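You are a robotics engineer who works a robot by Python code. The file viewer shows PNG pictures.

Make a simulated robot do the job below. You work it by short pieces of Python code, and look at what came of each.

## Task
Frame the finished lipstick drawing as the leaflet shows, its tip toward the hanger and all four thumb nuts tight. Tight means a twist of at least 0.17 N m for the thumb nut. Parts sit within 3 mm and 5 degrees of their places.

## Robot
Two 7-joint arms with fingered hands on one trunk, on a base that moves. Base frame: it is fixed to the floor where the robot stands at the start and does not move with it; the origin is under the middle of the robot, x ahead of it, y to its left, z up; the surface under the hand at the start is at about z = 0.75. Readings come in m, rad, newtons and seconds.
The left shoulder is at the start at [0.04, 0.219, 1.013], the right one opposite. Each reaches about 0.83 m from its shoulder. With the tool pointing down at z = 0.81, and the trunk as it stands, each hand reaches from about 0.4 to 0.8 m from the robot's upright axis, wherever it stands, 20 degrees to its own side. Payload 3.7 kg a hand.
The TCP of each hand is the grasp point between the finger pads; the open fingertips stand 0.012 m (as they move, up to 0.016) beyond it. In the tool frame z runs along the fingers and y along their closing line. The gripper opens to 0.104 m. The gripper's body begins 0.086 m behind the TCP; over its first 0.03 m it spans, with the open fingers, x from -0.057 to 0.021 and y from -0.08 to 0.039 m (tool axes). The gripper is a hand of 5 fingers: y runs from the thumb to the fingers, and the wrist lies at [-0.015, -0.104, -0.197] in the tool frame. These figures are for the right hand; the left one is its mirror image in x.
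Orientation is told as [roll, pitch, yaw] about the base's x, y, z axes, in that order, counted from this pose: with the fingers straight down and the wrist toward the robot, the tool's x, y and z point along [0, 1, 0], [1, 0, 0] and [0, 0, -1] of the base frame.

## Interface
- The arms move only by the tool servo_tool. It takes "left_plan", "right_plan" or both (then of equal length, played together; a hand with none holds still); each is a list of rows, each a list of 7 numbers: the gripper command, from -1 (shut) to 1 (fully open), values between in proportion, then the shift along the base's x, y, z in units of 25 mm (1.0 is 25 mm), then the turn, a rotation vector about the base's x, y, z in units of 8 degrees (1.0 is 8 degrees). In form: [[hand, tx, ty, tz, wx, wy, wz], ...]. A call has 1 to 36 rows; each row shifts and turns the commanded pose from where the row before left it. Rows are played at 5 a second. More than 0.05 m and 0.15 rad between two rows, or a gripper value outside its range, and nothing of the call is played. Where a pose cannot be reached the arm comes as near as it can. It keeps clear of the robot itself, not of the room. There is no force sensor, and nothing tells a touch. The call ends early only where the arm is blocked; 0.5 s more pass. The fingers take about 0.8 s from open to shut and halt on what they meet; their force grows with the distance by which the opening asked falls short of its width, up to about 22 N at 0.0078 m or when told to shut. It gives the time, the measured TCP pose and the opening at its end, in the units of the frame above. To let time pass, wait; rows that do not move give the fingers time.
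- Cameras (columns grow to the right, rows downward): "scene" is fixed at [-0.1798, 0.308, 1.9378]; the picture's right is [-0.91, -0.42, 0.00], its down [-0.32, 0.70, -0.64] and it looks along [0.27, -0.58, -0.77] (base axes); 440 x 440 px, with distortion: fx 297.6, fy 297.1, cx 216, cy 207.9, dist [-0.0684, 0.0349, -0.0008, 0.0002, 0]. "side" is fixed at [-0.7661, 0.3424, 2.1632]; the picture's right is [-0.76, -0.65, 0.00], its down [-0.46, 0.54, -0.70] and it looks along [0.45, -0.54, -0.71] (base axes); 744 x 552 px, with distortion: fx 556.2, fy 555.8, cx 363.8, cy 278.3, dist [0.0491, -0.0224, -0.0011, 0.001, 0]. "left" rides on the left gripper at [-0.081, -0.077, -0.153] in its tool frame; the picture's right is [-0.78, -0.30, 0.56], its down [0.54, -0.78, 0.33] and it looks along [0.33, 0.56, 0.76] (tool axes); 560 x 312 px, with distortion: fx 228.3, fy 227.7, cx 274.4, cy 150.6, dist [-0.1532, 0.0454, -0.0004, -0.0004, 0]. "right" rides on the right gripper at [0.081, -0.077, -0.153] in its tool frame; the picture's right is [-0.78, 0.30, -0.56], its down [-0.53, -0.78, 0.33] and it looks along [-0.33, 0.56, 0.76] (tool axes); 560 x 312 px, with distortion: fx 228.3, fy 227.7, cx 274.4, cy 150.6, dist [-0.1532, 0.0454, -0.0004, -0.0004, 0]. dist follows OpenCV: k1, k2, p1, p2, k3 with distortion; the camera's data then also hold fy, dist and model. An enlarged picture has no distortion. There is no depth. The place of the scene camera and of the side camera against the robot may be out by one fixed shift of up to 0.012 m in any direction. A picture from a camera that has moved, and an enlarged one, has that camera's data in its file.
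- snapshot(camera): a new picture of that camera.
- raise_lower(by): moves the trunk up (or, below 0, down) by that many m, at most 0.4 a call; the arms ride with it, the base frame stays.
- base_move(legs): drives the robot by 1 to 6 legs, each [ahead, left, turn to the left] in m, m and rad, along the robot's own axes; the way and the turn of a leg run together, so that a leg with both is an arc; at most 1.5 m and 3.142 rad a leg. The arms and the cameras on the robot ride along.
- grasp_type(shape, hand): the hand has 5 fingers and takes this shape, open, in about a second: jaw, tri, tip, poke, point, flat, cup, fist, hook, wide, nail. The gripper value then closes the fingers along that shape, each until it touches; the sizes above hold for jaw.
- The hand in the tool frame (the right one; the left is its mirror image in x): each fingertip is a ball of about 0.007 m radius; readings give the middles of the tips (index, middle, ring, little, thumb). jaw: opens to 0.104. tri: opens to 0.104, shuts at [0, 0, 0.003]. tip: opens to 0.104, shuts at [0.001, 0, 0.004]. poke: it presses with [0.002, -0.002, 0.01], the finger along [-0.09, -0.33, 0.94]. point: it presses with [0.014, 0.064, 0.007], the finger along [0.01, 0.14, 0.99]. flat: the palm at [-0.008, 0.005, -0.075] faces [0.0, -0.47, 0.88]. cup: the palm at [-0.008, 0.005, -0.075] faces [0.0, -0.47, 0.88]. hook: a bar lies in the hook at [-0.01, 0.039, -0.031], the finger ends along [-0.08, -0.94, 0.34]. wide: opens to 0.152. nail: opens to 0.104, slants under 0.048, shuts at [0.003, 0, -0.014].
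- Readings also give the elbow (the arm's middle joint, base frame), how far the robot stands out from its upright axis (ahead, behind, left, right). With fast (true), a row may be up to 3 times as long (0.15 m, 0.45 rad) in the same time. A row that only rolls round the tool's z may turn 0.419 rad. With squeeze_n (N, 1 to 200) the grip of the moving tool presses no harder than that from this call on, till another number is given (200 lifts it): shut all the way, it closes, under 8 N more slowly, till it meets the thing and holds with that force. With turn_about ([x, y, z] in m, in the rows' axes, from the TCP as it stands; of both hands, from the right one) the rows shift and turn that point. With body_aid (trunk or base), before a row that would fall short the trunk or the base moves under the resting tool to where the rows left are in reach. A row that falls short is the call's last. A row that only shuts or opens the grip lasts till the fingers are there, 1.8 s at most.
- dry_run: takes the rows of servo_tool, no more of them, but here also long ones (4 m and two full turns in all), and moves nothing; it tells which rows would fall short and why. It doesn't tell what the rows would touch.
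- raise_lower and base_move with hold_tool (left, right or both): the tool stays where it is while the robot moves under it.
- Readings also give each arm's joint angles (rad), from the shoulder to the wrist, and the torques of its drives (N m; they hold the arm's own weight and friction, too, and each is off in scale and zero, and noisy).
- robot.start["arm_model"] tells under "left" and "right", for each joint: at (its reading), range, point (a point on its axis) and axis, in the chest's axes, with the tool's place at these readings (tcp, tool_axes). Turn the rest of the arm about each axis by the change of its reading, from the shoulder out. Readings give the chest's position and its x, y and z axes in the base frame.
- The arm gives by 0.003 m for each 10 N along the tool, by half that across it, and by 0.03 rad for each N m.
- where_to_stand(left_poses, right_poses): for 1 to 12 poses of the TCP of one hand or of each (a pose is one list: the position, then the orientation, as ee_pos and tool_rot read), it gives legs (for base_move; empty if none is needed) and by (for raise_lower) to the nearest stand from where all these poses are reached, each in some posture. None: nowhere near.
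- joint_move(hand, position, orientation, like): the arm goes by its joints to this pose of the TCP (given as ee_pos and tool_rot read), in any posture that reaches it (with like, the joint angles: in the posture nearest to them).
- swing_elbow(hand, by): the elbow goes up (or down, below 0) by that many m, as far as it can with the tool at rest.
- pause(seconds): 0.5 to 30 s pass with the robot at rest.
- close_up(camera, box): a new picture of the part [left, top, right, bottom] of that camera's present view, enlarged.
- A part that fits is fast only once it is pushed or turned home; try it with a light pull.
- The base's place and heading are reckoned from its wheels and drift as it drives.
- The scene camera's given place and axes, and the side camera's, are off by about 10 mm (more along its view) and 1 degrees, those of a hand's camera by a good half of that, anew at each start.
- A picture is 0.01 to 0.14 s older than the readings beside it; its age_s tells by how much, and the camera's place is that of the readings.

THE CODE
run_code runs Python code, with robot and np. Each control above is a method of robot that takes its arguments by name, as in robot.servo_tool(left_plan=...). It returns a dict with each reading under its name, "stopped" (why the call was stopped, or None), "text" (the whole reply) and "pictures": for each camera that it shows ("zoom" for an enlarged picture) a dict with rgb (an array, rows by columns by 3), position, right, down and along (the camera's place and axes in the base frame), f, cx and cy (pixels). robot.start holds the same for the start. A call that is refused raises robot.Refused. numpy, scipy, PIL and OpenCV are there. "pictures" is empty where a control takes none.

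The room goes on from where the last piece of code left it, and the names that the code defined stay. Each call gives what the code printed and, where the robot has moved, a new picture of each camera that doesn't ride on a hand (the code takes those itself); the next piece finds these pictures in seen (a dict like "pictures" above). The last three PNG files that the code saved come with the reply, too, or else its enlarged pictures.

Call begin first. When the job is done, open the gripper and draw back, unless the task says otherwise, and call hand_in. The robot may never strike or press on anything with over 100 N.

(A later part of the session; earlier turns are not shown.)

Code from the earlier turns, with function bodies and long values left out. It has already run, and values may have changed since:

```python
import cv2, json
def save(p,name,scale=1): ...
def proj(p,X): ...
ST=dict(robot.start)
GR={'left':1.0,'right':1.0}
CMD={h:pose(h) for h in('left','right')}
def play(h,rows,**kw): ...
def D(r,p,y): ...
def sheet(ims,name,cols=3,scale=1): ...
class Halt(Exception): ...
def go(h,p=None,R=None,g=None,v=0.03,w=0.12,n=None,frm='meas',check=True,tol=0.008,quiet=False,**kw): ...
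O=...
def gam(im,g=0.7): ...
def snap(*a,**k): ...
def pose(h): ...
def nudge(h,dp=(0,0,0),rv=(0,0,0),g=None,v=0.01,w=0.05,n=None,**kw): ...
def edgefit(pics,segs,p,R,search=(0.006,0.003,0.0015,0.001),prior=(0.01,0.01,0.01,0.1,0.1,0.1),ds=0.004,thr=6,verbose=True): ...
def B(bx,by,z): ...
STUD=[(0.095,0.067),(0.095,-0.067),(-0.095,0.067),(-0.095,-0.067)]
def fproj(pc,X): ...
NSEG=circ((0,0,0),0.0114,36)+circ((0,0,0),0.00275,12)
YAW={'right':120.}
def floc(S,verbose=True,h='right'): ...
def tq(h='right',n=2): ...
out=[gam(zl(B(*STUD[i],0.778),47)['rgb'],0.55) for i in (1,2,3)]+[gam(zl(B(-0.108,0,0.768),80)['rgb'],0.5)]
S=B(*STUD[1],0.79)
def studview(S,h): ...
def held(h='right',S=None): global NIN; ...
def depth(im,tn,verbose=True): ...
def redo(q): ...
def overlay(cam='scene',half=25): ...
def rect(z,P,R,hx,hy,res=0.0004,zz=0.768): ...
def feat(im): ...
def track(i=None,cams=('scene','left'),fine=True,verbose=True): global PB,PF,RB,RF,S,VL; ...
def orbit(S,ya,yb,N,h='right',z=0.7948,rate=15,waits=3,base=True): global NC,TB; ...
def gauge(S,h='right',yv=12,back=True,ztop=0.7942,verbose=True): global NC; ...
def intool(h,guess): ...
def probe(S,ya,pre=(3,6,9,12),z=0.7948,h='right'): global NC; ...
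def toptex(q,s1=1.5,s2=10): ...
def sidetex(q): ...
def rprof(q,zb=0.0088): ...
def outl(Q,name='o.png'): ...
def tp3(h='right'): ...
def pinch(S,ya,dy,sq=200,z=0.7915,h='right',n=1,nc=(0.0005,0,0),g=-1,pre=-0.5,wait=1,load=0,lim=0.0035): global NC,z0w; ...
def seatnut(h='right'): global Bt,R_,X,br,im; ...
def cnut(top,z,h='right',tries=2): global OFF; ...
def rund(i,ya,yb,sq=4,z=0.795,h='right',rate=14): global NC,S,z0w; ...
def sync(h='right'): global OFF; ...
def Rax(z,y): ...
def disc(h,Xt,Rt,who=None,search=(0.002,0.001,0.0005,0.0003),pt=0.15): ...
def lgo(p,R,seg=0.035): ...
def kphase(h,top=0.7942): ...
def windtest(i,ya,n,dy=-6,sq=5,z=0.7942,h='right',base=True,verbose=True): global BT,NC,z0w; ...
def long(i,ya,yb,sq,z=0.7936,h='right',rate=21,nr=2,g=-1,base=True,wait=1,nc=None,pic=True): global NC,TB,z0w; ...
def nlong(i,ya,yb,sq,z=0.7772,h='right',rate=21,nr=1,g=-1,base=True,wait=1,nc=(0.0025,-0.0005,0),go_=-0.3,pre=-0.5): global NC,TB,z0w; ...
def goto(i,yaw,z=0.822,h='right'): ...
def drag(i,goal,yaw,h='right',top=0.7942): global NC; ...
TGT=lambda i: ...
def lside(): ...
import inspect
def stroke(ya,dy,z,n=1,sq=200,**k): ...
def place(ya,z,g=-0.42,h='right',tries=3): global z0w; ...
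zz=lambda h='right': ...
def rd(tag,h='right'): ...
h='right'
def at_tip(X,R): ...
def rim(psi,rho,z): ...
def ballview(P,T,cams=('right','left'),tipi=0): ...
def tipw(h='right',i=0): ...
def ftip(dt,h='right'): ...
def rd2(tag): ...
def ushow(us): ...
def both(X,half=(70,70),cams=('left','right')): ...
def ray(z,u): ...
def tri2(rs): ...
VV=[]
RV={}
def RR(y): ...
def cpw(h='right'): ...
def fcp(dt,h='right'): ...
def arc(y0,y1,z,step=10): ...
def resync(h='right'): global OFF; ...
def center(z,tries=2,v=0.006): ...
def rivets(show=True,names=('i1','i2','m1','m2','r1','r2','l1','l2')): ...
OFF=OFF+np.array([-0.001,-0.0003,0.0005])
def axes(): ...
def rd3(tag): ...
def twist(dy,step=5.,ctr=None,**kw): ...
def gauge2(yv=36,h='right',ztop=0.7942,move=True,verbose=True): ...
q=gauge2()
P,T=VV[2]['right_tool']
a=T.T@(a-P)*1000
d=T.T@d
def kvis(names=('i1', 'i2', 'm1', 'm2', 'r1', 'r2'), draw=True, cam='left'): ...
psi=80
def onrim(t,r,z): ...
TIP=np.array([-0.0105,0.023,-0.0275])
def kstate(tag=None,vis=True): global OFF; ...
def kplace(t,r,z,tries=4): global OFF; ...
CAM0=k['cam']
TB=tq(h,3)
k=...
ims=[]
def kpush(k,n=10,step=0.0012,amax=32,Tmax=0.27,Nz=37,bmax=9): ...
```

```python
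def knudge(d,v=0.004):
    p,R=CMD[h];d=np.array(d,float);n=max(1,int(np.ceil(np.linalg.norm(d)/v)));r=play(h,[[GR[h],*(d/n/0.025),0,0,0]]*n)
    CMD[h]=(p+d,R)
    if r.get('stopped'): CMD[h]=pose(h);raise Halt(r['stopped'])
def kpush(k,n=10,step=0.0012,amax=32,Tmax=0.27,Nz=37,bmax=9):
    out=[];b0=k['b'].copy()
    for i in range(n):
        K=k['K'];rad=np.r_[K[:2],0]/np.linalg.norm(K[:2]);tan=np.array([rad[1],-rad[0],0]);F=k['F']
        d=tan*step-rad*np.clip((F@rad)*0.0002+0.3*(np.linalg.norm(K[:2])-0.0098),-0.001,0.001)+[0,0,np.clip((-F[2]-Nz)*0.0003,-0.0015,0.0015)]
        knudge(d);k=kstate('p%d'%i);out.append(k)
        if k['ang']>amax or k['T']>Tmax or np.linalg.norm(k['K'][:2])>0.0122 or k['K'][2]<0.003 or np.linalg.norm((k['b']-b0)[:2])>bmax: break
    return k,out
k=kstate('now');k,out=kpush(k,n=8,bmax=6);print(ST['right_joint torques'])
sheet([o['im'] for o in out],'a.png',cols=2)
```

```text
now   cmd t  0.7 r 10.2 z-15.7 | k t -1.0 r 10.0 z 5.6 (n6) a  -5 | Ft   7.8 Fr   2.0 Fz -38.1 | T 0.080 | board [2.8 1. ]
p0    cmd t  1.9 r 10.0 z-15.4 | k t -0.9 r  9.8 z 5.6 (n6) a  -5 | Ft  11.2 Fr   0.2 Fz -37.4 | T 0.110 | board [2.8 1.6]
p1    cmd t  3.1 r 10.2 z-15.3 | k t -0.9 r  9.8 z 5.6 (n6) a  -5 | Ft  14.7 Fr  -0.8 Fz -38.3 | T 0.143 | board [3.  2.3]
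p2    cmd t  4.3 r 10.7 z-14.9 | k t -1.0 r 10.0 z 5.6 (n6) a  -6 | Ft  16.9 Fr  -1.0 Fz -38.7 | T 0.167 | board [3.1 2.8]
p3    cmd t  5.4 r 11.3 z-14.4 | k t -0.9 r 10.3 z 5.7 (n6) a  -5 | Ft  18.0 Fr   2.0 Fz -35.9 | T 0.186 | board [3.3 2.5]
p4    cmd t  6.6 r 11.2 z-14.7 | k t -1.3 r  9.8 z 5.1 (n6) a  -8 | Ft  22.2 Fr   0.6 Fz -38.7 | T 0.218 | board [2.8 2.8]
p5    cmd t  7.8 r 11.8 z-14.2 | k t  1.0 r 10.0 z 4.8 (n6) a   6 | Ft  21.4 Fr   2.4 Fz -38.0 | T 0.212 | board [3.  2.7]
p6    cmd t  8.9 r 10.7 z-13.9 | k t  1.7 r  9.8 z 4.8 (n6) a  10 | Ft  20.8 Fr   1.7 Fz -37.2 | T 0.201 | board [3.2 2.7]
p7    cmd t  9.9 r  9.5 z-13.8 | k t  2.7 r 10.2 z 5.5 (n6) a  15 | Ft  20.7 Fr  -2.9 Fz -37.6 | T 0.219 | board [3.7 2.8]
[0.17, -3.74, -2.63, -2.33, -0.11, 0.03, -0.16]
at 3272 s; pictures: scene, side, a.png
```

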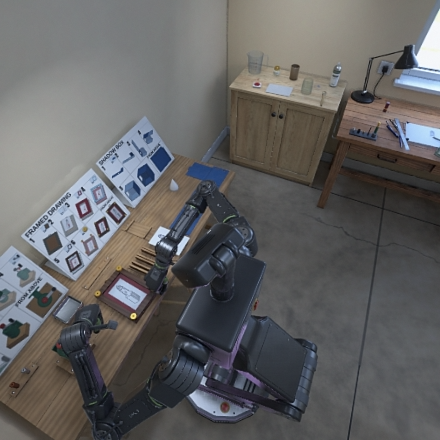

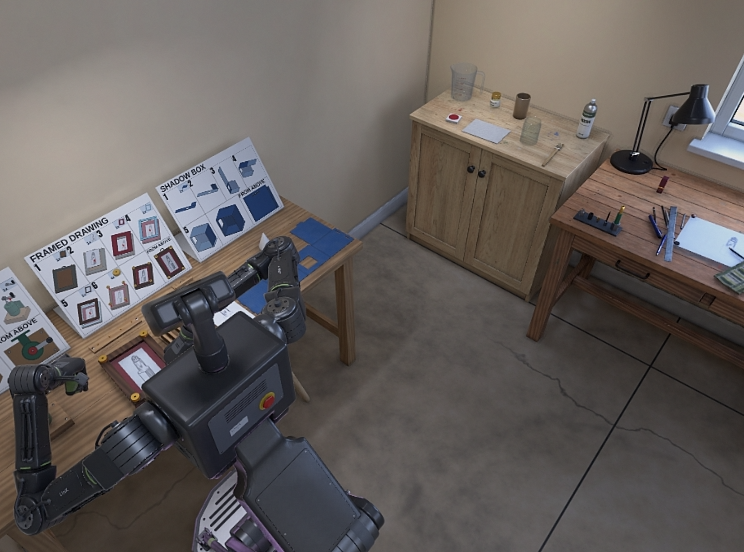

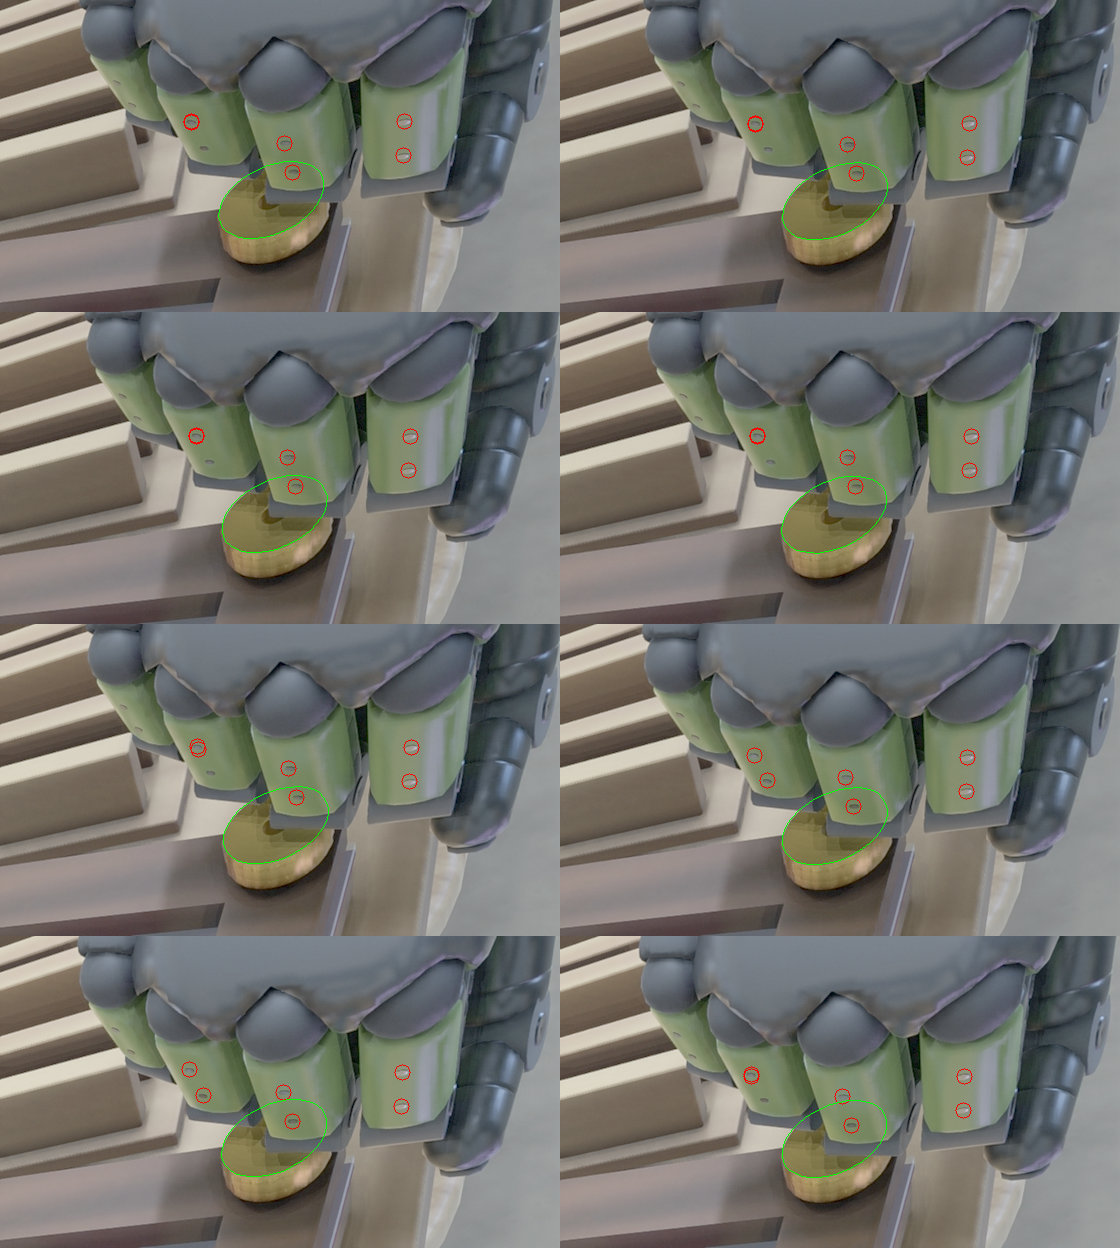

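```python
def kstrips(out,name='b.png'):
    rows=[]
    for o in out:
        z=o['z'];Y=np.r_[o['X'][:2],0.7942];c0=np.array(z['position']);a0=np.degrees(np.arctan2(*(c0-Y)[[1,0]]));A=np.arange(np.round(a0)-70,np.round(a0)+70,0.2) if not rows else A;Z=np.linspace(-0.0003,-0.0105,50)
        G=np.stack(np.broadcast_arrays(Y[0]+0.0115*np.cos(np.radians(A))[None],Y[1]+0.0115*np.sin(np.radians(A))[None],Y[2]+Z[:,None]),-1)
        uv=fproj(z,G).astype(np.float32);c=cv2.remap(np.asarray(z['rgb']).astype(np.float32),uv[...,0],uv[...,1],cv2.INTER_CUBIC)
        L=np.log(np.clip(c[...,:2].sum(-1),0,None)+10);L=cv2.GaussianBlur(L,(0,0),2)-cv2.GaussianBlur(L,(0,0),sigmaX=30,sigmaY=2)
        r=np.clip(L*1200+128,0,255).astype(np.uint8)[...,None].repeat(3,2);r=cv2.resize(r,None,fx=1.5,fy=1.5);r[:2]=(255,0,0);cv2.putText(r,'%.0f %.2f'%(o['ang'],o['T']),(3,20),0,0.6,(255,0,0),2);rows.append(r)
    save({'rgb':np.vstack(rows)},name)
kstrips(out);OUT_NR=list(out)
```

```text
at 3272 s; pictures: b.png
```

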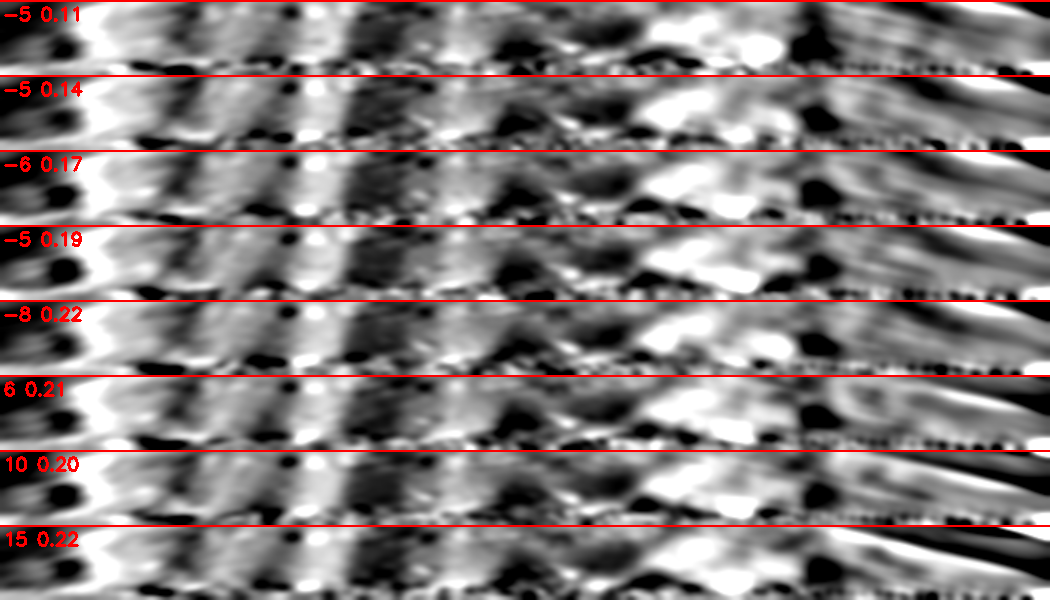

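```python
def kunload():
    et,er=axes();c=CMD[h][0]+OFF+CMD[h][1]@TIP-cpw();knudge(np.r_[-c[:2]*0.8,0.003]);knudge([0,0,-c[2]+0.003],v=0.005)
kunload();k=kstate('off');knudge([0,0,0.03],v=0.02)
track(2);S[:2]=B(*STUD[2],0.79)[:2];psi=100
go(h,np.r_[S[0]-0.01,0.03,0.85]-OFF-RR(psi)@TIP,RR(psi),frm='cmd',v=0.03,quiet=True);YAW[h]=psi
lgo([0.355,0.19,0.815],D(0,0,-50))
go(h,onrim(-0.004,0.0095,0.04)-OFF-RR(psi)@TIP,RR(psi),frm='cmd',v=0.03,quiet=True)
go(h,onrim(-0.004,0.0095,0.014)-OFF-RR(psi)@TIP,RR(psi),frm='cmd',v=0.01,quiet=True)
TB=None;CAM0=None;k=kstate('hover');print((k['es']*1000).round(1),(k['X']-S)[:2]*1000)
sheet([k['im'],gam(snap('left')['rgb'],0.6)],'a.png',cols=2)
```

```text
off   cmd t  4.6 r  8.7 z 11.5 | k t  2.0 r  9.5 z12.7 (n6) a  12 | Ft  -1.0 Fr   0.3 Fz   0.7 | T -0.010 | board [0.5 0.3]
  track scene 0.89 frame [0.3812 0.0235] -4.62 moved [0.2 0.2] fine-coarse [ 1.  -0.2]
left at [0.3559 0.1893 0.8172] elbow [0.0951, 0.4168, 0.8562] [0.481, 0.392, 0.494, 0.427]
hover cmd t -4.0 r  9.5 z 14.0 | k t -6.5 r 10.7 z16.5 (n4) a -31 | Ft   0.0 Fr   0.0 Fz   0.0 | T 0.000 | board [0. 0.]
[[ 0.  -2.8]
 [-2.6  3. ]
 [-0.3 -1.3]
 [-0.4 -1.3]] [0.0449 0.5184]
at 3281 s; pictures: scene, side, a.png
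```

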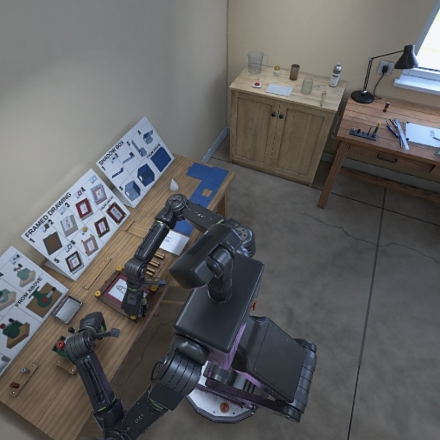

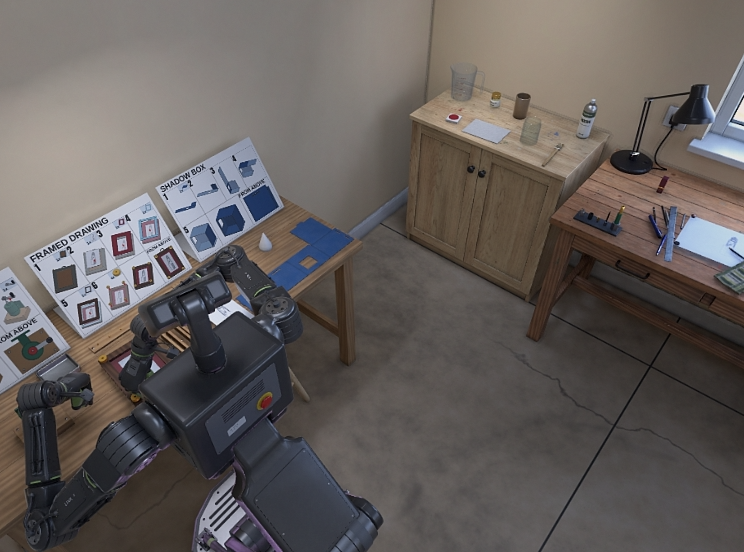

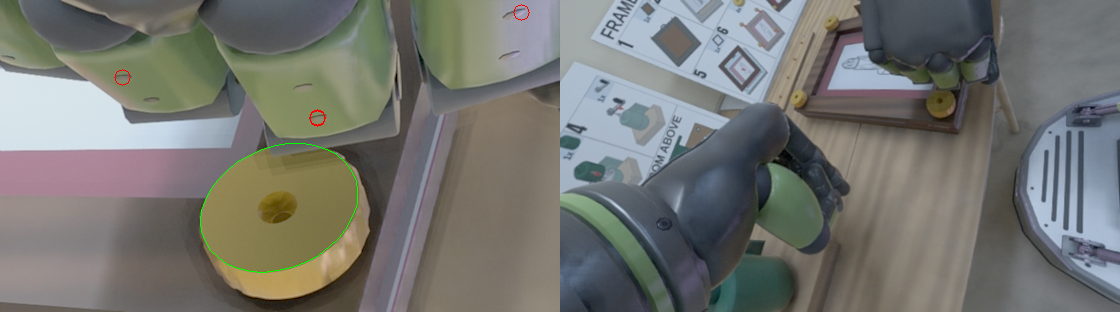

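```python
OFF=OFF+np.array([-0.0003,-0.0013,0]);PI=-2
src=inspect.getsource(kvis).replace("k=22","k=KW").replace("names=('i1','i2','m1','m2','r1','r2')","names=None").replace("    # returns","    names=names or KN\n    # returns");exec(src);KW=14;KN=('m1','m2','r1','r2')
TIP=np.array([-0.0105,0.0225,-0.0295])
go(h,onrim(-0.004,0.0095,0.014)-OFF-RR(psi)@TIP,RR(psi),frm='cmd',v=0.01,quiet=True)
def kpress(t=-0.003,r=0.0095,Nz=31):
    global TB,CAM0
    TB=None;CAM0=None;k=kplace(t,r,0.0125);CAM0=k['cam'];print((k['es']*1000).round(1).tolist())
    nudge(h,(0,0,-0.001),v=0.004,quiet=True);TB=tq(h,3);k=kstate('free');out=[k]
    for i in range(16):
        F=k['F'];et,er=axes();lat=-np.r_[np.clip(F[:2]*0.0002,-0.001,0.001),0]*(F[2]<-4)
        knudge(lat+[0,0,-0.003]);k=kstate('dn%d'%i if i%2 else None)
        if k['F'][2]<-Nz or k['K'][2]<0.004: break
    k=kstate('down');return k,out+[k]
k,out0=kpress()
if k['K'][2]>0.004 and 0.008<np.linalg.norm(k['K'][:2])<0.0115:
    k,out=kpush(k,n=12,bmax=6)
else: out=[]
kstrips(out0+out);sheet([out0[0]['im'],out0[1]['im'],k['im']],'a.png',cols=2)
```

```text
[[-0.8, 1.8], [-0.7, 1.9], [-1.1, 2.0], [-1.0, 2.1]]
free  cmd t -1.4 r  8.4 z 10.2 | k t -3.0 r  9.1 z11.6 (n4) a -18 | Ft  -0.1 Fr   0.2 Fz   0.1 | T -0.000 | board [-0.2 -0.1]
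dn1   cmd t -1.4 r  8.4 z  4.2 | k t -3.1 r  8.8 z 7.9 (n4) a -19 | Ft  -0.1 Fr  -0.9 Fz  -2.9 | T -0.003 | board [ 0. -0.]
dn3   cmd t -1.6 r  8.8 z -1.8 | k t -2.0 r  8.9 z 7.5 (n4) a -12 | Ft  -0.6 Fr  -1.0 Fz -13.7 | T -0.007 | board [0.3 0.4]
dn5   cmd t -1.5 r  9.2 z -7.8 | k t -2.2 r  8.7 z 6.8 (n4) a -14 | Ft   2.2 Fr  -0.7 Fz -23.0 | T 0.017 | board [1.1 0.8]
dn7   cmd t -2.4 r  9.4 z-13.8 | k t -2.9 r  9.0 z 6.9 (n4) a -18 | Ft   3.3 Fr  -0.6 Fz -32.3 | T 0.027 | board [1.6 1.4]
down  cmd t -2.4 r  9.4 z-13.8 | k t -2.9 r  9.0 z 6.9 (n4) a -18 | Ft   3.3 Fr  -0.6 Fz -32.3 | T 0.027 | board [1.6 1.4]
p0    cmd t -1.4 r 10.2 z-15.2 | k t -2.8 r  9.1 z 6.8 (n4) a -17 | Ft   3.4 Fr   2.0 Fz -33.7 | T 0.037 | board [1.8 1.4]
p1    cmd t -0.3 r 10.4 z-16.2 | k t -3.1 r  8.8 z 6.8 (n4) a -19 | Ft   5.4 Fr   0.5 Fz -35.3 | T 0.049 | board [1.5 1.5]
p2    cmd t  0.7 r 11.2 z-16.7 | k t -1.9 r  9.1 z 7.6 (n4) a -12 | Ft   7.0 Fr   2.0 Fz -38.0 | T 0.068 | board [0.2 2.1]
p3    cmd t  1.9 r 11.5 z-16.4 | k t -0.8 r  9.6 z 8.6 (n4) a  -5 | Ft   9.1 Fr   0.1 Fz -37.0 | T 0.087 | board [0.1 2.3]
p4    cmd t  3.1 r 11.8 z-16.4 | k t -0.5 r  8.8 z 8.7 (n4) a  -3 | Ft  10.3 Fr   1.3 Fz -37.8 | T 0.091 | board [-0.1  2.5]
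p5    cmd t  4.3 r 12.0 z-16.2 | k t -0.7 r  9.2 z 7.1 (n4) a  -4 | Ft  10.1 Fr   0.9 Fz -36.7 | T 0.094 | board [-0.3  2.5]
p6    cmd t  5.5 r 12.3 z-16.2 | k t  0.5 r  8.2 z 7.0 (n4) a   4 | Ft  12.1 Fr   0.4 Fz -37.9 | T 0.098 | board [-0.3  2.8]
p7    cmd t  6.7 r 12.4 z-16.0 | k t  0.4 r  9.7 z 7.0 (n4) a   2 | Ft  12.3 Fr   1.1 Fz -37.6 | T 0.118 | board [0.9 3. ]
p8    cmd t  7.9 r 12.1 z-15.8 | k t  2.2 r  9.6 z 7.5 (n4) a  13 | Ft  12.5 Fr   1.3 Fz -36.0 | T 0.117 | board [1.5 3.2]
p9    cmd t  8.8 r 11.0 z-16.1 | k t  3.1 r  9.2 z 7.2 (n4) a  18 | Ft  13.7 Fr  -0.1 Fz -36.0 | T 0.128 | board [1.6 3.5]
p10   cmd t  9.7 r  9.9 z-16.4 | k t  4.1 r  9.3 z 7.8 (n4) a  24 | Ft  15.6 Fr  -2.0 Fz -38.4 | T 0.154 | board [2.4 4.7]
p11   cmd t 10.4 r  8.5 z-16.0 | k t  4.9 r  8.8 z 8.1 (n4) a  29 | Ft  13.0 Fr  -3.6 Fz -36.4 | T 0.132 | board [2.7 4.4]
at 3297 s; pictures: scene, side, b.png, a.png
```

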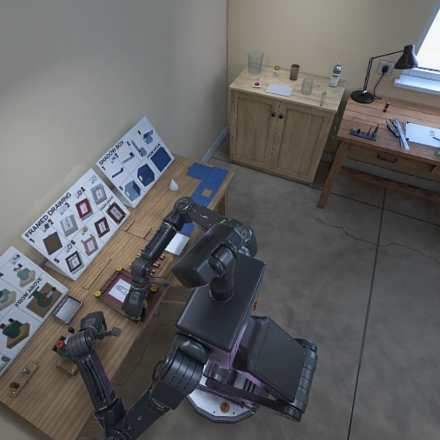

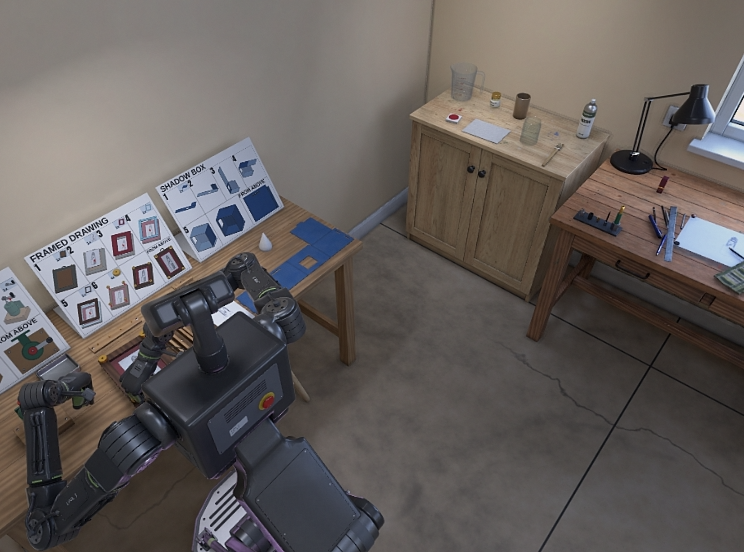

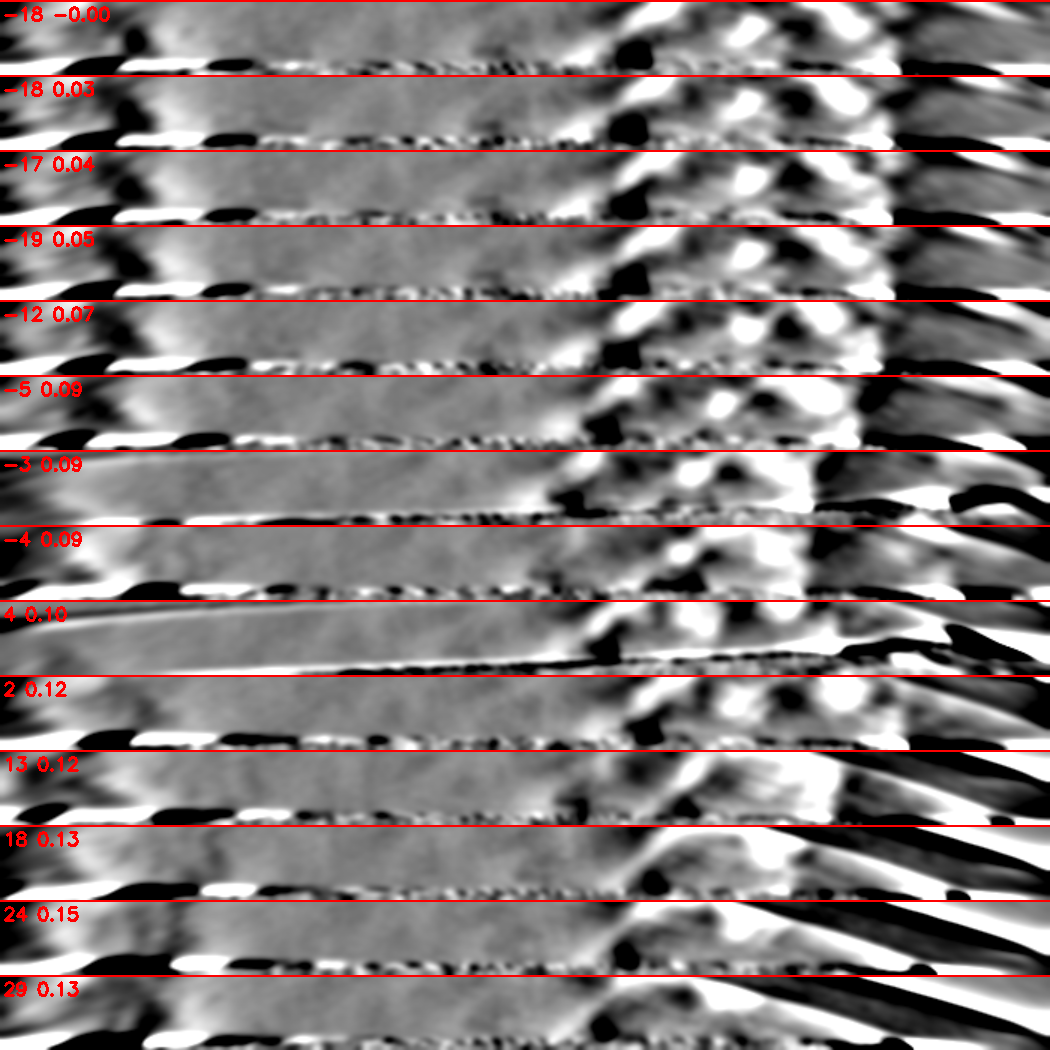

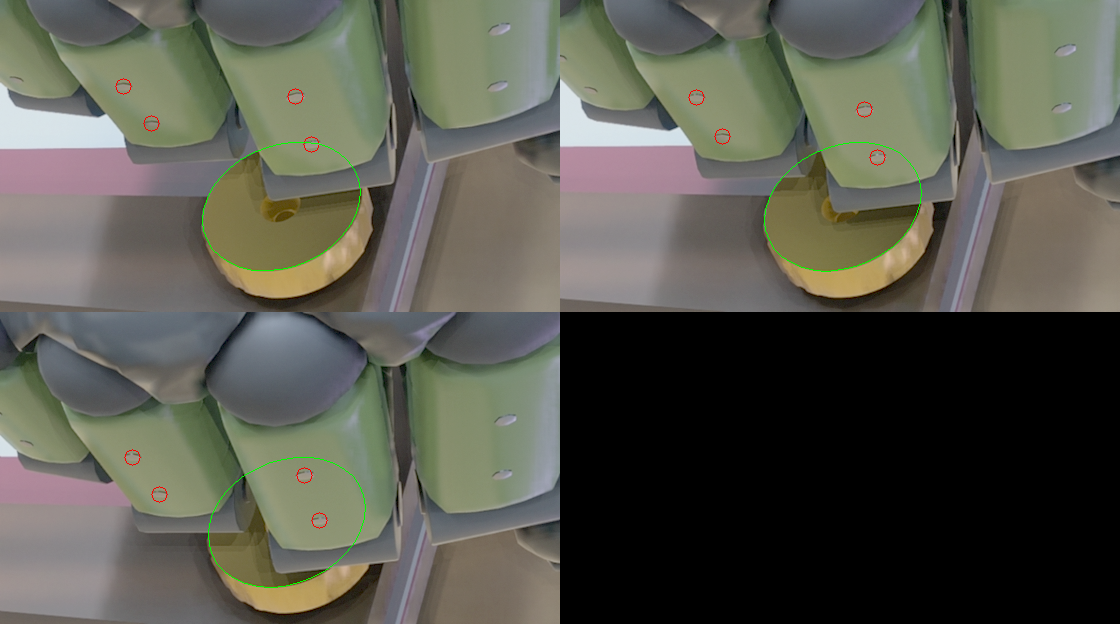

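```python
def kcycle(Nz=45,Tmax=0.25,t=-0.004,n=22,step=0.0012):
    k,out0=kpress(t=t,Nz=Nz-5);out=[]
    try:
        if k['K'][2]>0.004 and 0.008<np.linalg.norm(k['K'][:2])<0.0118:
            k,out=kpush(k,n=n,bmax=7,Nz=Nz,Tmax=Tmax,amax=26,step=step)
    finally: kunload()
    k=kstate('off');return out0+out+[k]
kunload();k=kstate('off');track(2);S[:2]=k['X'][:2]
O=kcycle();kstrips(O);sheet([O[0]['im'],O[1]['im'],O[-2]['im'],O[-1]['im']],'a.png',cols=2)
```

```text
off   cmd t  5.4 r  7.9 z 14.1 | k t  2.2 r  8.3 z15.9 (n4) a  15 | Ft  -1.1 Fr   0.3 Fz   1.0 | T -0.010 | board [0.3 0.8]
  track scene 0.43 frame [0.381  0.0237] -4.83 moved [-0.1  0.3] fine-coarse [ 1.4 -0.7]
[[-0.8, 0.5], [-0.6, 0.4], [-0.8, 0.6], [-0.8, 0.6]]
free  cmd t -1.5 r  9.1 z  9.3 | k t -4.0 r  9.6 z11.0 (n4) a -23 | Ft  -0.6 Fr   0.2 Fz   0.7 | T -0.005 | board [-0.1 -0.1]
dn1   cmd t -1.5 r  9.1 z  3.3 | k t -3.5 r  9.7 z 7.7 (n4) a -20 | Ft   0.8 Fr  -1.0 Fz  -6.1 | T 0.005 | board [ 0.2 -0. ]
dn3   cmd t -1.7 r  9.7 z -2.7 | k t -2.4 r  9.8 z 8.1 (n4) a -14 | Ft   1.5 Fr  -2.0 Fz -14.2 | T 0.009 | board [0.2 0.2]
dn5   cmd t -2.5 r 10.2 z -8.7 | k t -3.3 r  9.8 z 8.1 (n4) a -19 | Ft   3.3 Fr  -3.3 Fz -25.6 | T 0.021 | board [1.2 0.8]
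dn7   cmd t -3.5 r 11.2 z-14.7 | k t -3.4 r  9.6 z 7.5 (n4) a -20 | Ft   1.2 Fr   0.9 Fz -32.4 | T 0.015 | board [0.9 0.7]
dn9   cmd t -4.1 r 11.0 z-20.7 | k t -3.4 r  9.9 z 7.5 (n4) a -19 | Ft   4.2 Fr  -0.7 Fz -43.7 | T 0.039 | board [2.2 1.6]
down  cmd t -4.1 r 11.0 z-20.7 | k t -3.4 r  9.8 z 7.5 (n4) a -19 | Ft   4.2 Fr  -0.7 Fz -43.7 | T 0.039 | board [2.2 1.6]
p0    cmd t -3.1 r 11.6 z-21.1 | k t -3.3 r 10.1 z 7.6 (n4) a -18 | Ft   5.8 Fr  -0.8 Fz -43.9 | T 0.056 | board [2.2 1.6]
p1    cmd t -2.0 r 12.2 z-21.4 | k t -3.2 r 10.1 z 7.5 (n4) a -17 | Ft   7.3 Fr   0.9 Fz -43.5 | T 0.076 | board [2.3 1.9]
p2    cmd t -0.9 r 12.6 z-21.8 | k t -2.9 r  9.8 z 7.4 (n4) a -16 | Ft   8.8 Fr  -0.7 Fz -46.8 | T 0.085 | board [2.1 2.2]
p3    cmd t  0.1 r 13.5 z-21.3 | k t -2.6 r  9.9 z 7.4 (n4) a -15 | Ft   9.5 Fr   1.0 Fz -44.8 | T 0.096 | board [2.  2.3]
p4    cmd t  1.2 r 13.9 z-21.4 | k t -2.4 r 10.0 z 7.4 (n4) a -13 | Ft  10.6 Fr   2.8 Fz -44.2 | T 0.112 | board [1.9 2.8]
STOPPED: stopped in row 1 (right hand): the arm was blocked; the commanded pose is now the measured one
Traceback (most recent call last):
  File "code350", line 9, in <module>
    O=kcycle();kstrips(O);sheet([O[0]['im'],O[1]['im'],O[-2]['im'],O[-1]['im']],'a.png',cols=2)
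  File "code350", line 5, in kcycle
    k,out=kpush(k,n=n,bmax=7,Nz=Nz,Tmax=Tmax,amax=26,step=step)
          ~~~~~^^^^^^^^^^^^^^^^^^^^^^^^^^^^^^^^^^^^^^^^^^^^^^^^
  File "code346", line 10, in kpush
    knudge(d);k=kstate('p%d'%i);out.append(k)
    ~~~~~~^^^
  File "code346", line 4, in knudge
    if r.get('stopped'): CMD[h]=pose(h);raise Halt(r['stopped'])
                                        ^^^^^^^^^^^^^^^^^^^^^^^^
Halt: stopped in row 1 (right hand): the arm was blocked; the commanded pose is now the measured one
at 3313 s; pictures: scene, side, 12062_zoom.png, 12063_zoom.png, 12064_zoom.png
```

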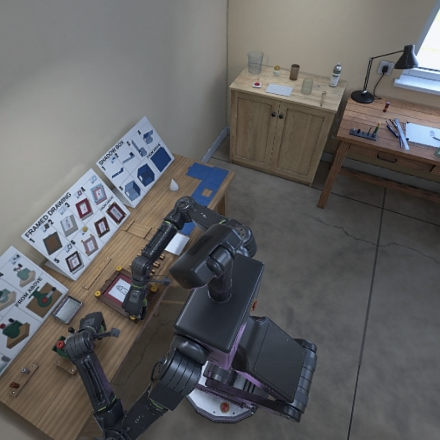

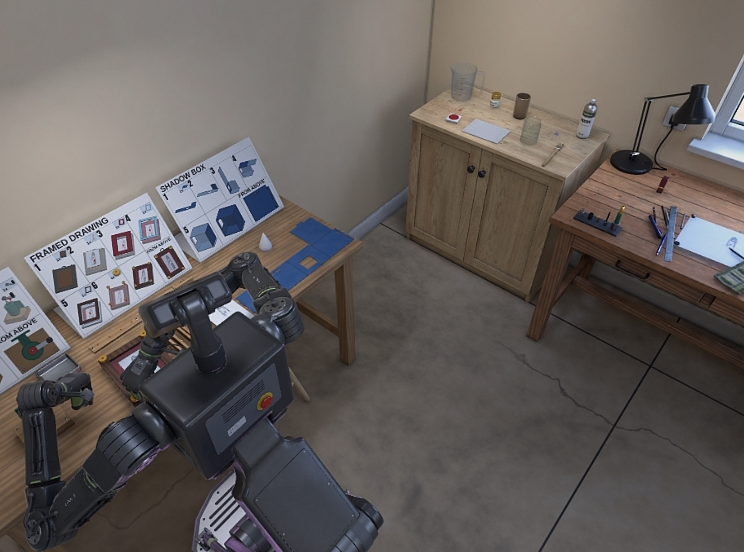

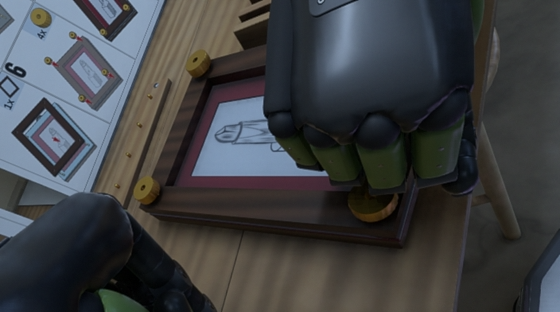

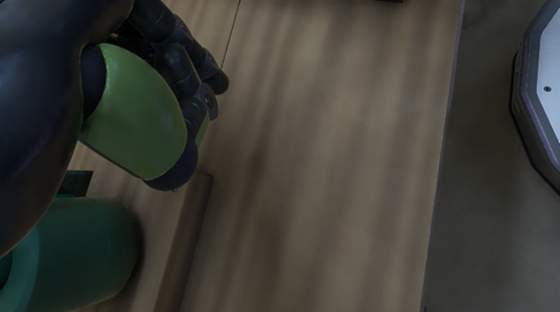

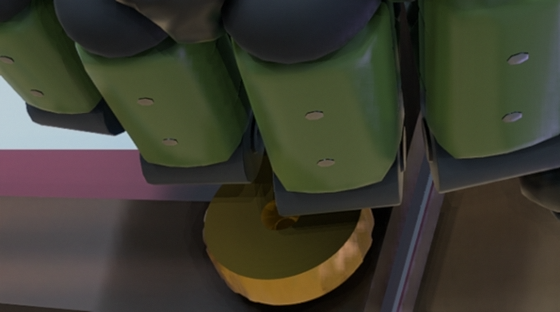

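```python
def give(): return np.linalg.norm(CMD[h][0]-pose(h)[0])
def kpush(k,n=10,step=0.0012,amax=32,Tmax=0.27,Nz=37,bmax=9,rho=0.0104,gmax=0.0272):
    out=[];b0=k['b'].copy()
    for i in range(n):
        K=k['K'];rad=np.r_[K[:2],0]/np.linalg.norm(K[:2]);tan=np.array([rad[1],-rad[0],0]);F=k['F'];Nt=np.clip((F@tan)/0.45+8,24,Nz)
        d=tan*step-rad*np.clip((F@rad)*0.0002+0.3*(np.linalg.norm(K[:2])-rho),-0.001,0.001)+[0,0,np.clip((-F[2]-Nt)*0.0004,-0.002,0.0015)]
        e=CMD[h][0]+d-pose(h)[0]
        if np.linalg.norm(e)>gmax: d[2]+=-np.sqrt(max(gmax**2-e[:2]@e[:2],0))-e[2]
        knudge(d);k=kstate('p%d g%.0f'%(i,give()*1000));out.append(k)
        if k['ang']>amax or k['T']>Tmax or np.linalg.norm(k['K'][:2])>0.0125 or k['K'][2]<0.004 or np.linalg.norm((k['b']-b0)[:2])>bmax: break
    return k,out
def kcycle(Nz=42,Tmax=0.255,t=-0.004,r=0.0098,n=24,step=0.0012,amax=26):
    k,out0=kpress(t=t,r=r,Nz=19);out=[]
    try:
        if k['K'][2]>0.004 and 0.008<np.linalg.norm(k['K'][:2])<0.012:
            k,out=kpush(k,n=n,bmax=8,Nz=Nz,Tmax=Tmax,amax=amax,step=step)
    finally: kunload()
    k=kstate('off');return out0+out+[k]
print(pose(h)[0],give());k=kstate('now')
PI=2;CMD[h]=pose(h);knudge([0,0,0.008]);go(h,onrim(-0.004,0.0095,0.015)-OFF-RR(psi)@TIP,RR(psi),frm='cmd',v=0.01,quiet=True)
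track(2,cams=('scene',)) if False else None
O=kcycle();kstrips(O[1::2]);sheet([O[0]['im'],O[1]['im'],O[-2]['im'],O[-1]['im']],'a.png',cols=2)
```

```text
[0.2791 0.0756 0.773 ] 0.0021954498400100055
now   cmd t  0.5 r  6.5 z 13.9 | k t  0.1 r  7.7 z12.3 (n4) a   0 | Ft   0.7 Fr   0.2 Fz  -0.6 | T 0.006 | board [-0.1  0.1]
[[0.4, 0.7], [0.6, 0.6], [0.1, 0.7], [0.2, 0.9]]
free  cmd t -4.0 r 10.6 z 12.1 | k t -3.3 r 10.3 z12.1 (n4) a -18 | Ft  -0.2 Fr  -0.1 Fz   0.3 | T -0.003 | board [-0.   0.1]
dn1   cmd t -4.0 r 10.6 z  6.1 | k t -3.3 r  9.7 z 7.9 (n4) a -19 | Ft   0.3 Fr   0.1 Fz  -3.9 | T 0.003 | board [0.3 0.3]
dn3   cmd t -3.9 r 10.5 z  0.1 | k t -3.1 r  9.7 z 6.8 (n4) a -18 | Ft   0.8 Fr  -1.3 Fz -11.9 | T 0.003 | board [0.7 0.6]
dn5   cmd t -4.4 r 10.9 z -5.9 | k t -3.0 r  9.6 z 6.8 (n4) a -17 | Ft   2.5 Fr  -1.0 Fz -22.4 | T 0.021 | board [1.4 1.4]
down  cmd t -4.4 r 10.9 z -5.9 | k t -3.0 r  9.6 z 6.8 (n4) a -17 | Ft   2.5 Fr  -1.0 Fz -22.4 | T 0.021 | board [1.4 1.3]
p0 g13 cmd t -3.4 r 11.7 z -6.5 | k t -3.1 r  9.5 z 6.9 (n4) a -18 | Ft   5.4 Fr  -1.2 Fz -25.7 | T 0.048 | board [1.2 1.6]
p1 g12 cmd t -2.4 r 12.7 z -5.9 | k t -3.2 r 10.0 z 7.0 (n4) a -18 | Ft   6.8 Fr   1.3 Fz -23.8 | T 0.071 | board [1.  1.7]
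p2 g13 cmd t -1.3 r 13.2 z -5.9 | k t -3.3 r  9.8 z 6.9 (n4) a -19 | Ft  10.2 Fr   2.5 Fz -25.0 | T 0.108 | board [0.5 2.2]
p3 g15 cmd t -0.3 r 13.8 z -7.9 | k t -3.0 r  9.7 z 6.9 (n4) a -17 | Ft  11.5 Fr   2.9 Fz -28.4 | T 0.120 | board [0.7 2.5]
p4 g18 cmd t  0.8 r 14.4 z -9.9 | k t -1.8 r 10.0 z 7.8 (n4) a -10 | Ft  13.1 Fr   1.7 Fz -31.8 | T 0.135 | board [0.9 2.8]
p5 g18 cmd t  2.0 r 14.8 z-11.9 | k t -1.8 r 10.0 z 6.2 (n4) a -10 | Ft  14.6 Fr   3.0 Fz -34.9 | T 0.151 | board [1.2 3.5]
p6 g21 cmd t  3.2 r 15.0 z-13.9 | k t  0.0 r 10.5 z 7.5 (n4) a   0 | Ft  16.0 Fr   2.3 Fz -37.3 | T 0.169 | board [1.6 3.9]
p7 g23 cmd t  4.4 r 14.5 z-15.8 | k t  1.0 r 10.6 z 7.6 (n4) a   5 | Ft  16.9 Fr   1.8 Fz -41.1 | T 0.178 | board [1.9 4. ]
p8 g22 cmd t  5.5 r 13.6 z-16.2 | k t  1.5 r 10.5 z 6.8 (n4) a   8 | Ft  18.5 Fr  -0.2 Fz -41.8 | T 0.196 | board [2.9 5.2]
p9 g22 cmd t  6.6 r 12.9 z-16.2 | k t  6.2 r  8.7 z 7.1 (n4) a  35 | Ft  18.3 Fr  -0.3 Fz -42.3 | T 0.162 | board [2.  2.3]
off   cmd t  4.6 r  9.5 z 13.1 | k t  4.8 r  8.6 z13.0 (n4) a  29 | Ft  -0.2 Fr   0.0 Fz   0.1 | T -0.002 | board [ 0.9 -0.2]
at 3331 s; pictures: scene, side, b.png, a.png
```

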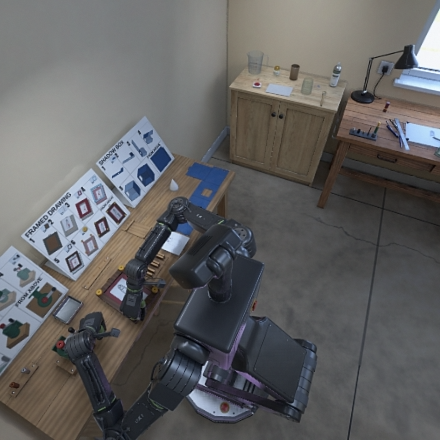

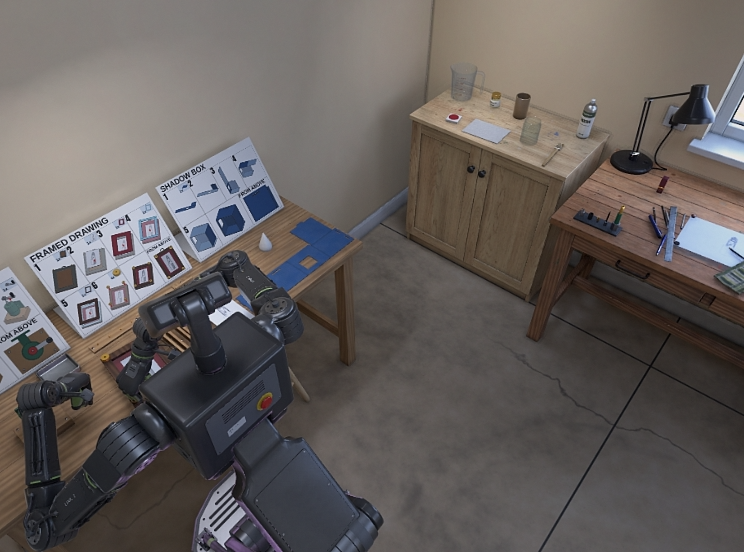

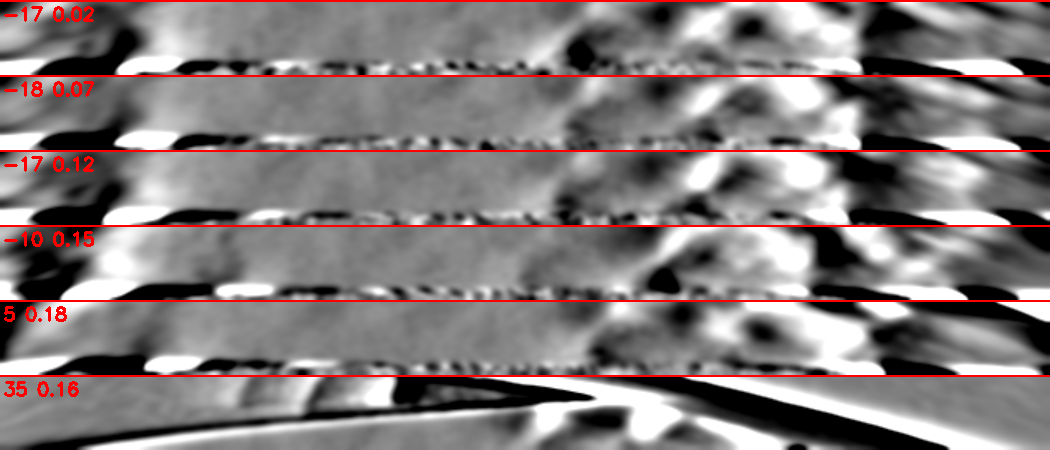

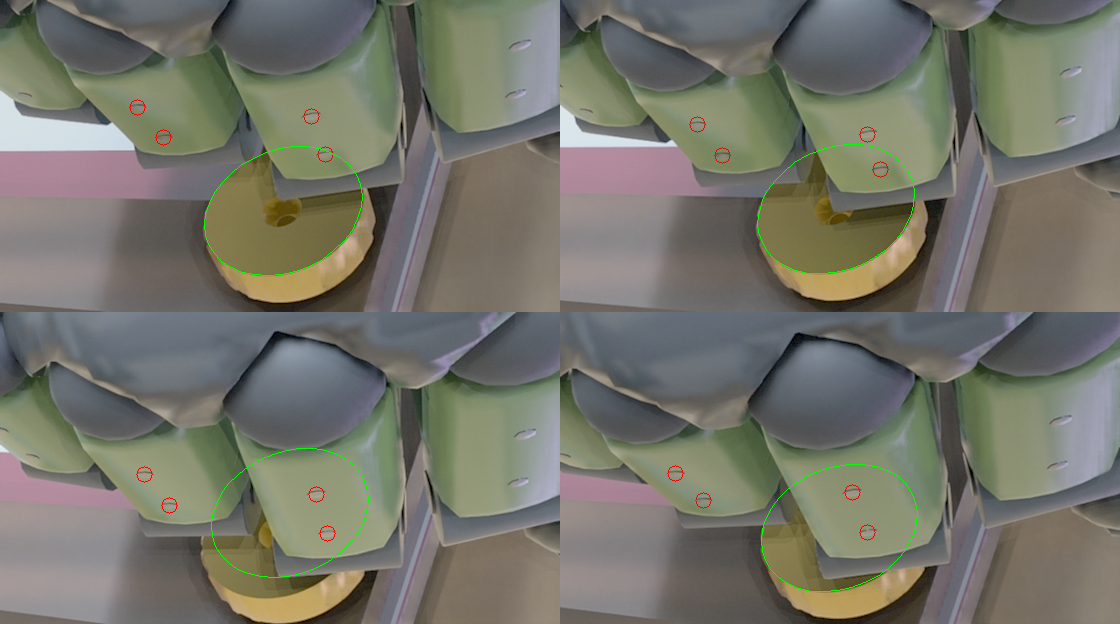

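```python
KO=np.zeros(3);NX=None
def kstate(tag=None,vis=True):
    global KO
    et,er=axes();F=fcp(np.array(ST[h+'_joint torques'])-TB) if TB is not None else np.zeros(3);k=kvis();Kr=cpw()-np.r_[S[:2],0.7942];good=k['e'] is not None and len(k['es'])>=2
    if good:
        o=np.r_[k['e']-(k['X']-S)[:2],0]
        if TB is not None and (np.linalg.norm((k['X']-NX)[:2])>0.0009 or np.linalg.norm(o-KO)>0.0022): good=False
    if good: KO=o
    elif TB is not None: k['X']=NX
    X=Kr+KO;c=CMD[h][0]+OFF+CMD[h][1]@TIP-np.r_[S[:2],0.7942];Tq=X[1]*F[0]-X[0]*F[1];b=(CAM0-k['cam'])*1000 if CAM0 is not None else np.zeros(3)
    k.update(F=F,K=X,T=Tq,b=b,t=X@et,r=X@er,ang=np.degrees(np.arctan2(X@et,X@er)),good=good)
    if tag: print('%-7s cmd t%5.1f r%5.1f z%5.1f | k t%5.1f r%5.1f z%4.1f %s a%4.0f | Ft %5.1f Fr %5.1f Fz %5.1f | T %.3f | view %s'%(tag,c@et*1e3,c@er*1e3,c[2]*1e3,X@et*1e3,X@er*1e3,X[2]*1e3,'v' if good else '-',k['ang'],F@et,F@er,F[2],Tq,b[:2].round(1)))
    return k
def kpress(t=-0.003,r=0.0095,Nz=31):
    global TB,CAM0,NX
    TB=None;CAM0=None;et,er=axes();c=onrim(t,r,0.0135)-OFF-KO-CMD[h][1]@TIP-CMD[h][0];knudge(c,v=0.006)
    k=kplace(t,r,0.0125);CAM0=k['cam'];NX=k['X'].copy()
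    if not k['good'] or np.linalg.norm((NX-S)[:2])>0.004: raise Halt('no good view %s %s'%(k['es'],NX-S))
    nudge(h,(0,0,-0.001),v=0.004,quiet=True);TB=tq(h,3);k=kstate('free');out=[k]
    for i in range(16):
        F=k['F'];lat=-np.r_[np.clip(F[:2]*0.0002,-0.001,0.001),0]*(F[2]<-4)
        knudge(lat+[0,0,-0.003]);k=kstate()
        if k['F'][2]<-Nz or k['K'][2]<0.004 or give()>0.02: break
    k=kstate('down');return k,out+[k]
kpush.__defaults__=kpush.__defaults__[:-1]+(0.0245,)
PI=4;knudge([0,0,0.004]);go(h,onrim(-0.004,0.0095,0.015)-OFF-RR(psi)@TIP,RR(psi),frm='cmd',v=0.01,quiet=True)
O=kcycle(Nz=46,t=-0.005);kstrips(O[1::2]);sheet([O[0]['im'],O[1]['im'],O[-2]['im'],O[-1]['im']],'a.png',cols=2)
```

```text
free    cmd t -4.2 r 11.3 z 12.0 | k t -5.7 r  9.6 z10.9 v a -31 | Ft  -0.4 Fr   0.2 Fz   0.4 | T -0.003 | view [-0.4 -0.2]
down    cmd t -5.3 r 11.7 z -6.0 | k t -5.3 r 10.4 z 7.0 - a -27 | Ft   2.8 Fr  -0.5 Fz -22.6 | T 0.026 | view [1.  0.3]
p0 g13  cmd t -4.2 r 12.2 z -6.5 | k t -5.2 r 10.2 z 7.1 v a -27 | Ft   4.3 Fr   0.4 Fz -23.7 | T 0.046 | view [0.8 1.2]
p1 g13  cmd t -3.2 r 12.7 z -6.7 | k t -5.1 r 10.4 z 7.1 v a -26 | Ft   7.6 Fr   0.6 Fz -24.5 | T 0.082 | view [0.5 2. ]
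p2 g13  cmd t -2.2 r 13.4 z -6.5 | k t -4.4 r  9.9 z 6.9 - a -24 | Ft   8.7 Fr   2.0 Fz -24.3 | T 0.095 | view [0.5 2.1]
p3 g14  cmd t -1.2 r 14.1 z -7.8 | k t -4.6 r 10.0 z 6.6 v a -25 | Ft  11.2 Fr   1.9 Fz -27.7 | T 0.120 | view [0.8 2.2]
p4 g16  cmd t -0.2 r 15.0 z -9.6 | k t -3.9 r 10.3 z 6.4 v a -21 | Ft  13.2 Fr   1.7 Fz -30.5 | T 0.142 | view [0.4 3.5]
p5 g18  cmd t  0.7 r 15.8 z-11.6 | k t -3.2 r  9.9 z 6.4 v a -18 | Ft  15.0 Fr   5.0 Fz -33.9 | T 0.164 | view [0.9 3.1]
p6 g20  cmd t  1.9 r 16.2 z-13.6 | k t -1.1 r 10.3 z 7.3 v a  -6 | Ft  18.4 Fr   3.1 Fz -36.5 | T 0.193 | view [0.6 3.6]
p7 g22  cmd t  3.1 r 16.1 z-15.6 | k t -1.0 r 10.4 z 7.5 v a  -5 | Ft  20.2 Fr   2.7 Fz -40.5 | T 0.212 | view [1.1 3.9]
STOPPED: stopped in row 1 (right hand): the arm was blocked; the commanded pose is now the measured one
Traceback (most recent call last):
  File "code352", line 27, in <module>
    O=kcycle(Nz=46,t=-0.005);kstrips(O[1::2]);sheet([O[0]['im'],O[1]['im'],O[-2]['im'],O[-1]['im']],'a.png',cols=2)
  File "code351", line 16, in kcycle
    k,out=kpush(k,n=n,bmax=8,Nz=Nz,Tmax=Tmax,amax=amax,step=step)
          ~~~~~^^^^^^^^^^^^^^^^^^^^^^^^^^^^^^^^^^^^^^^^^^^^^^^^^^
  File "code351", line 9, in kpush
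    knudge(d);k=kstate('p%d g%.0f'%(i,give()*1000));out.append(k)
    ~~~~~~^^^
  File "code346", line 4, in knudge
    if r.get('stopped'): CMD[h]=pose(h);raise Halt(r['stopped'])
                                        ^^^^^^^^^^^^^^^^^^^^^^^^
Halt: stopped in row 1 (right hand): the arm was blocked; the commanded pose is now the measured one
at 3346 s; pictures: scene, side, 12285_zoom.png, 12286_zoom.png, 12287_zoom.png
```

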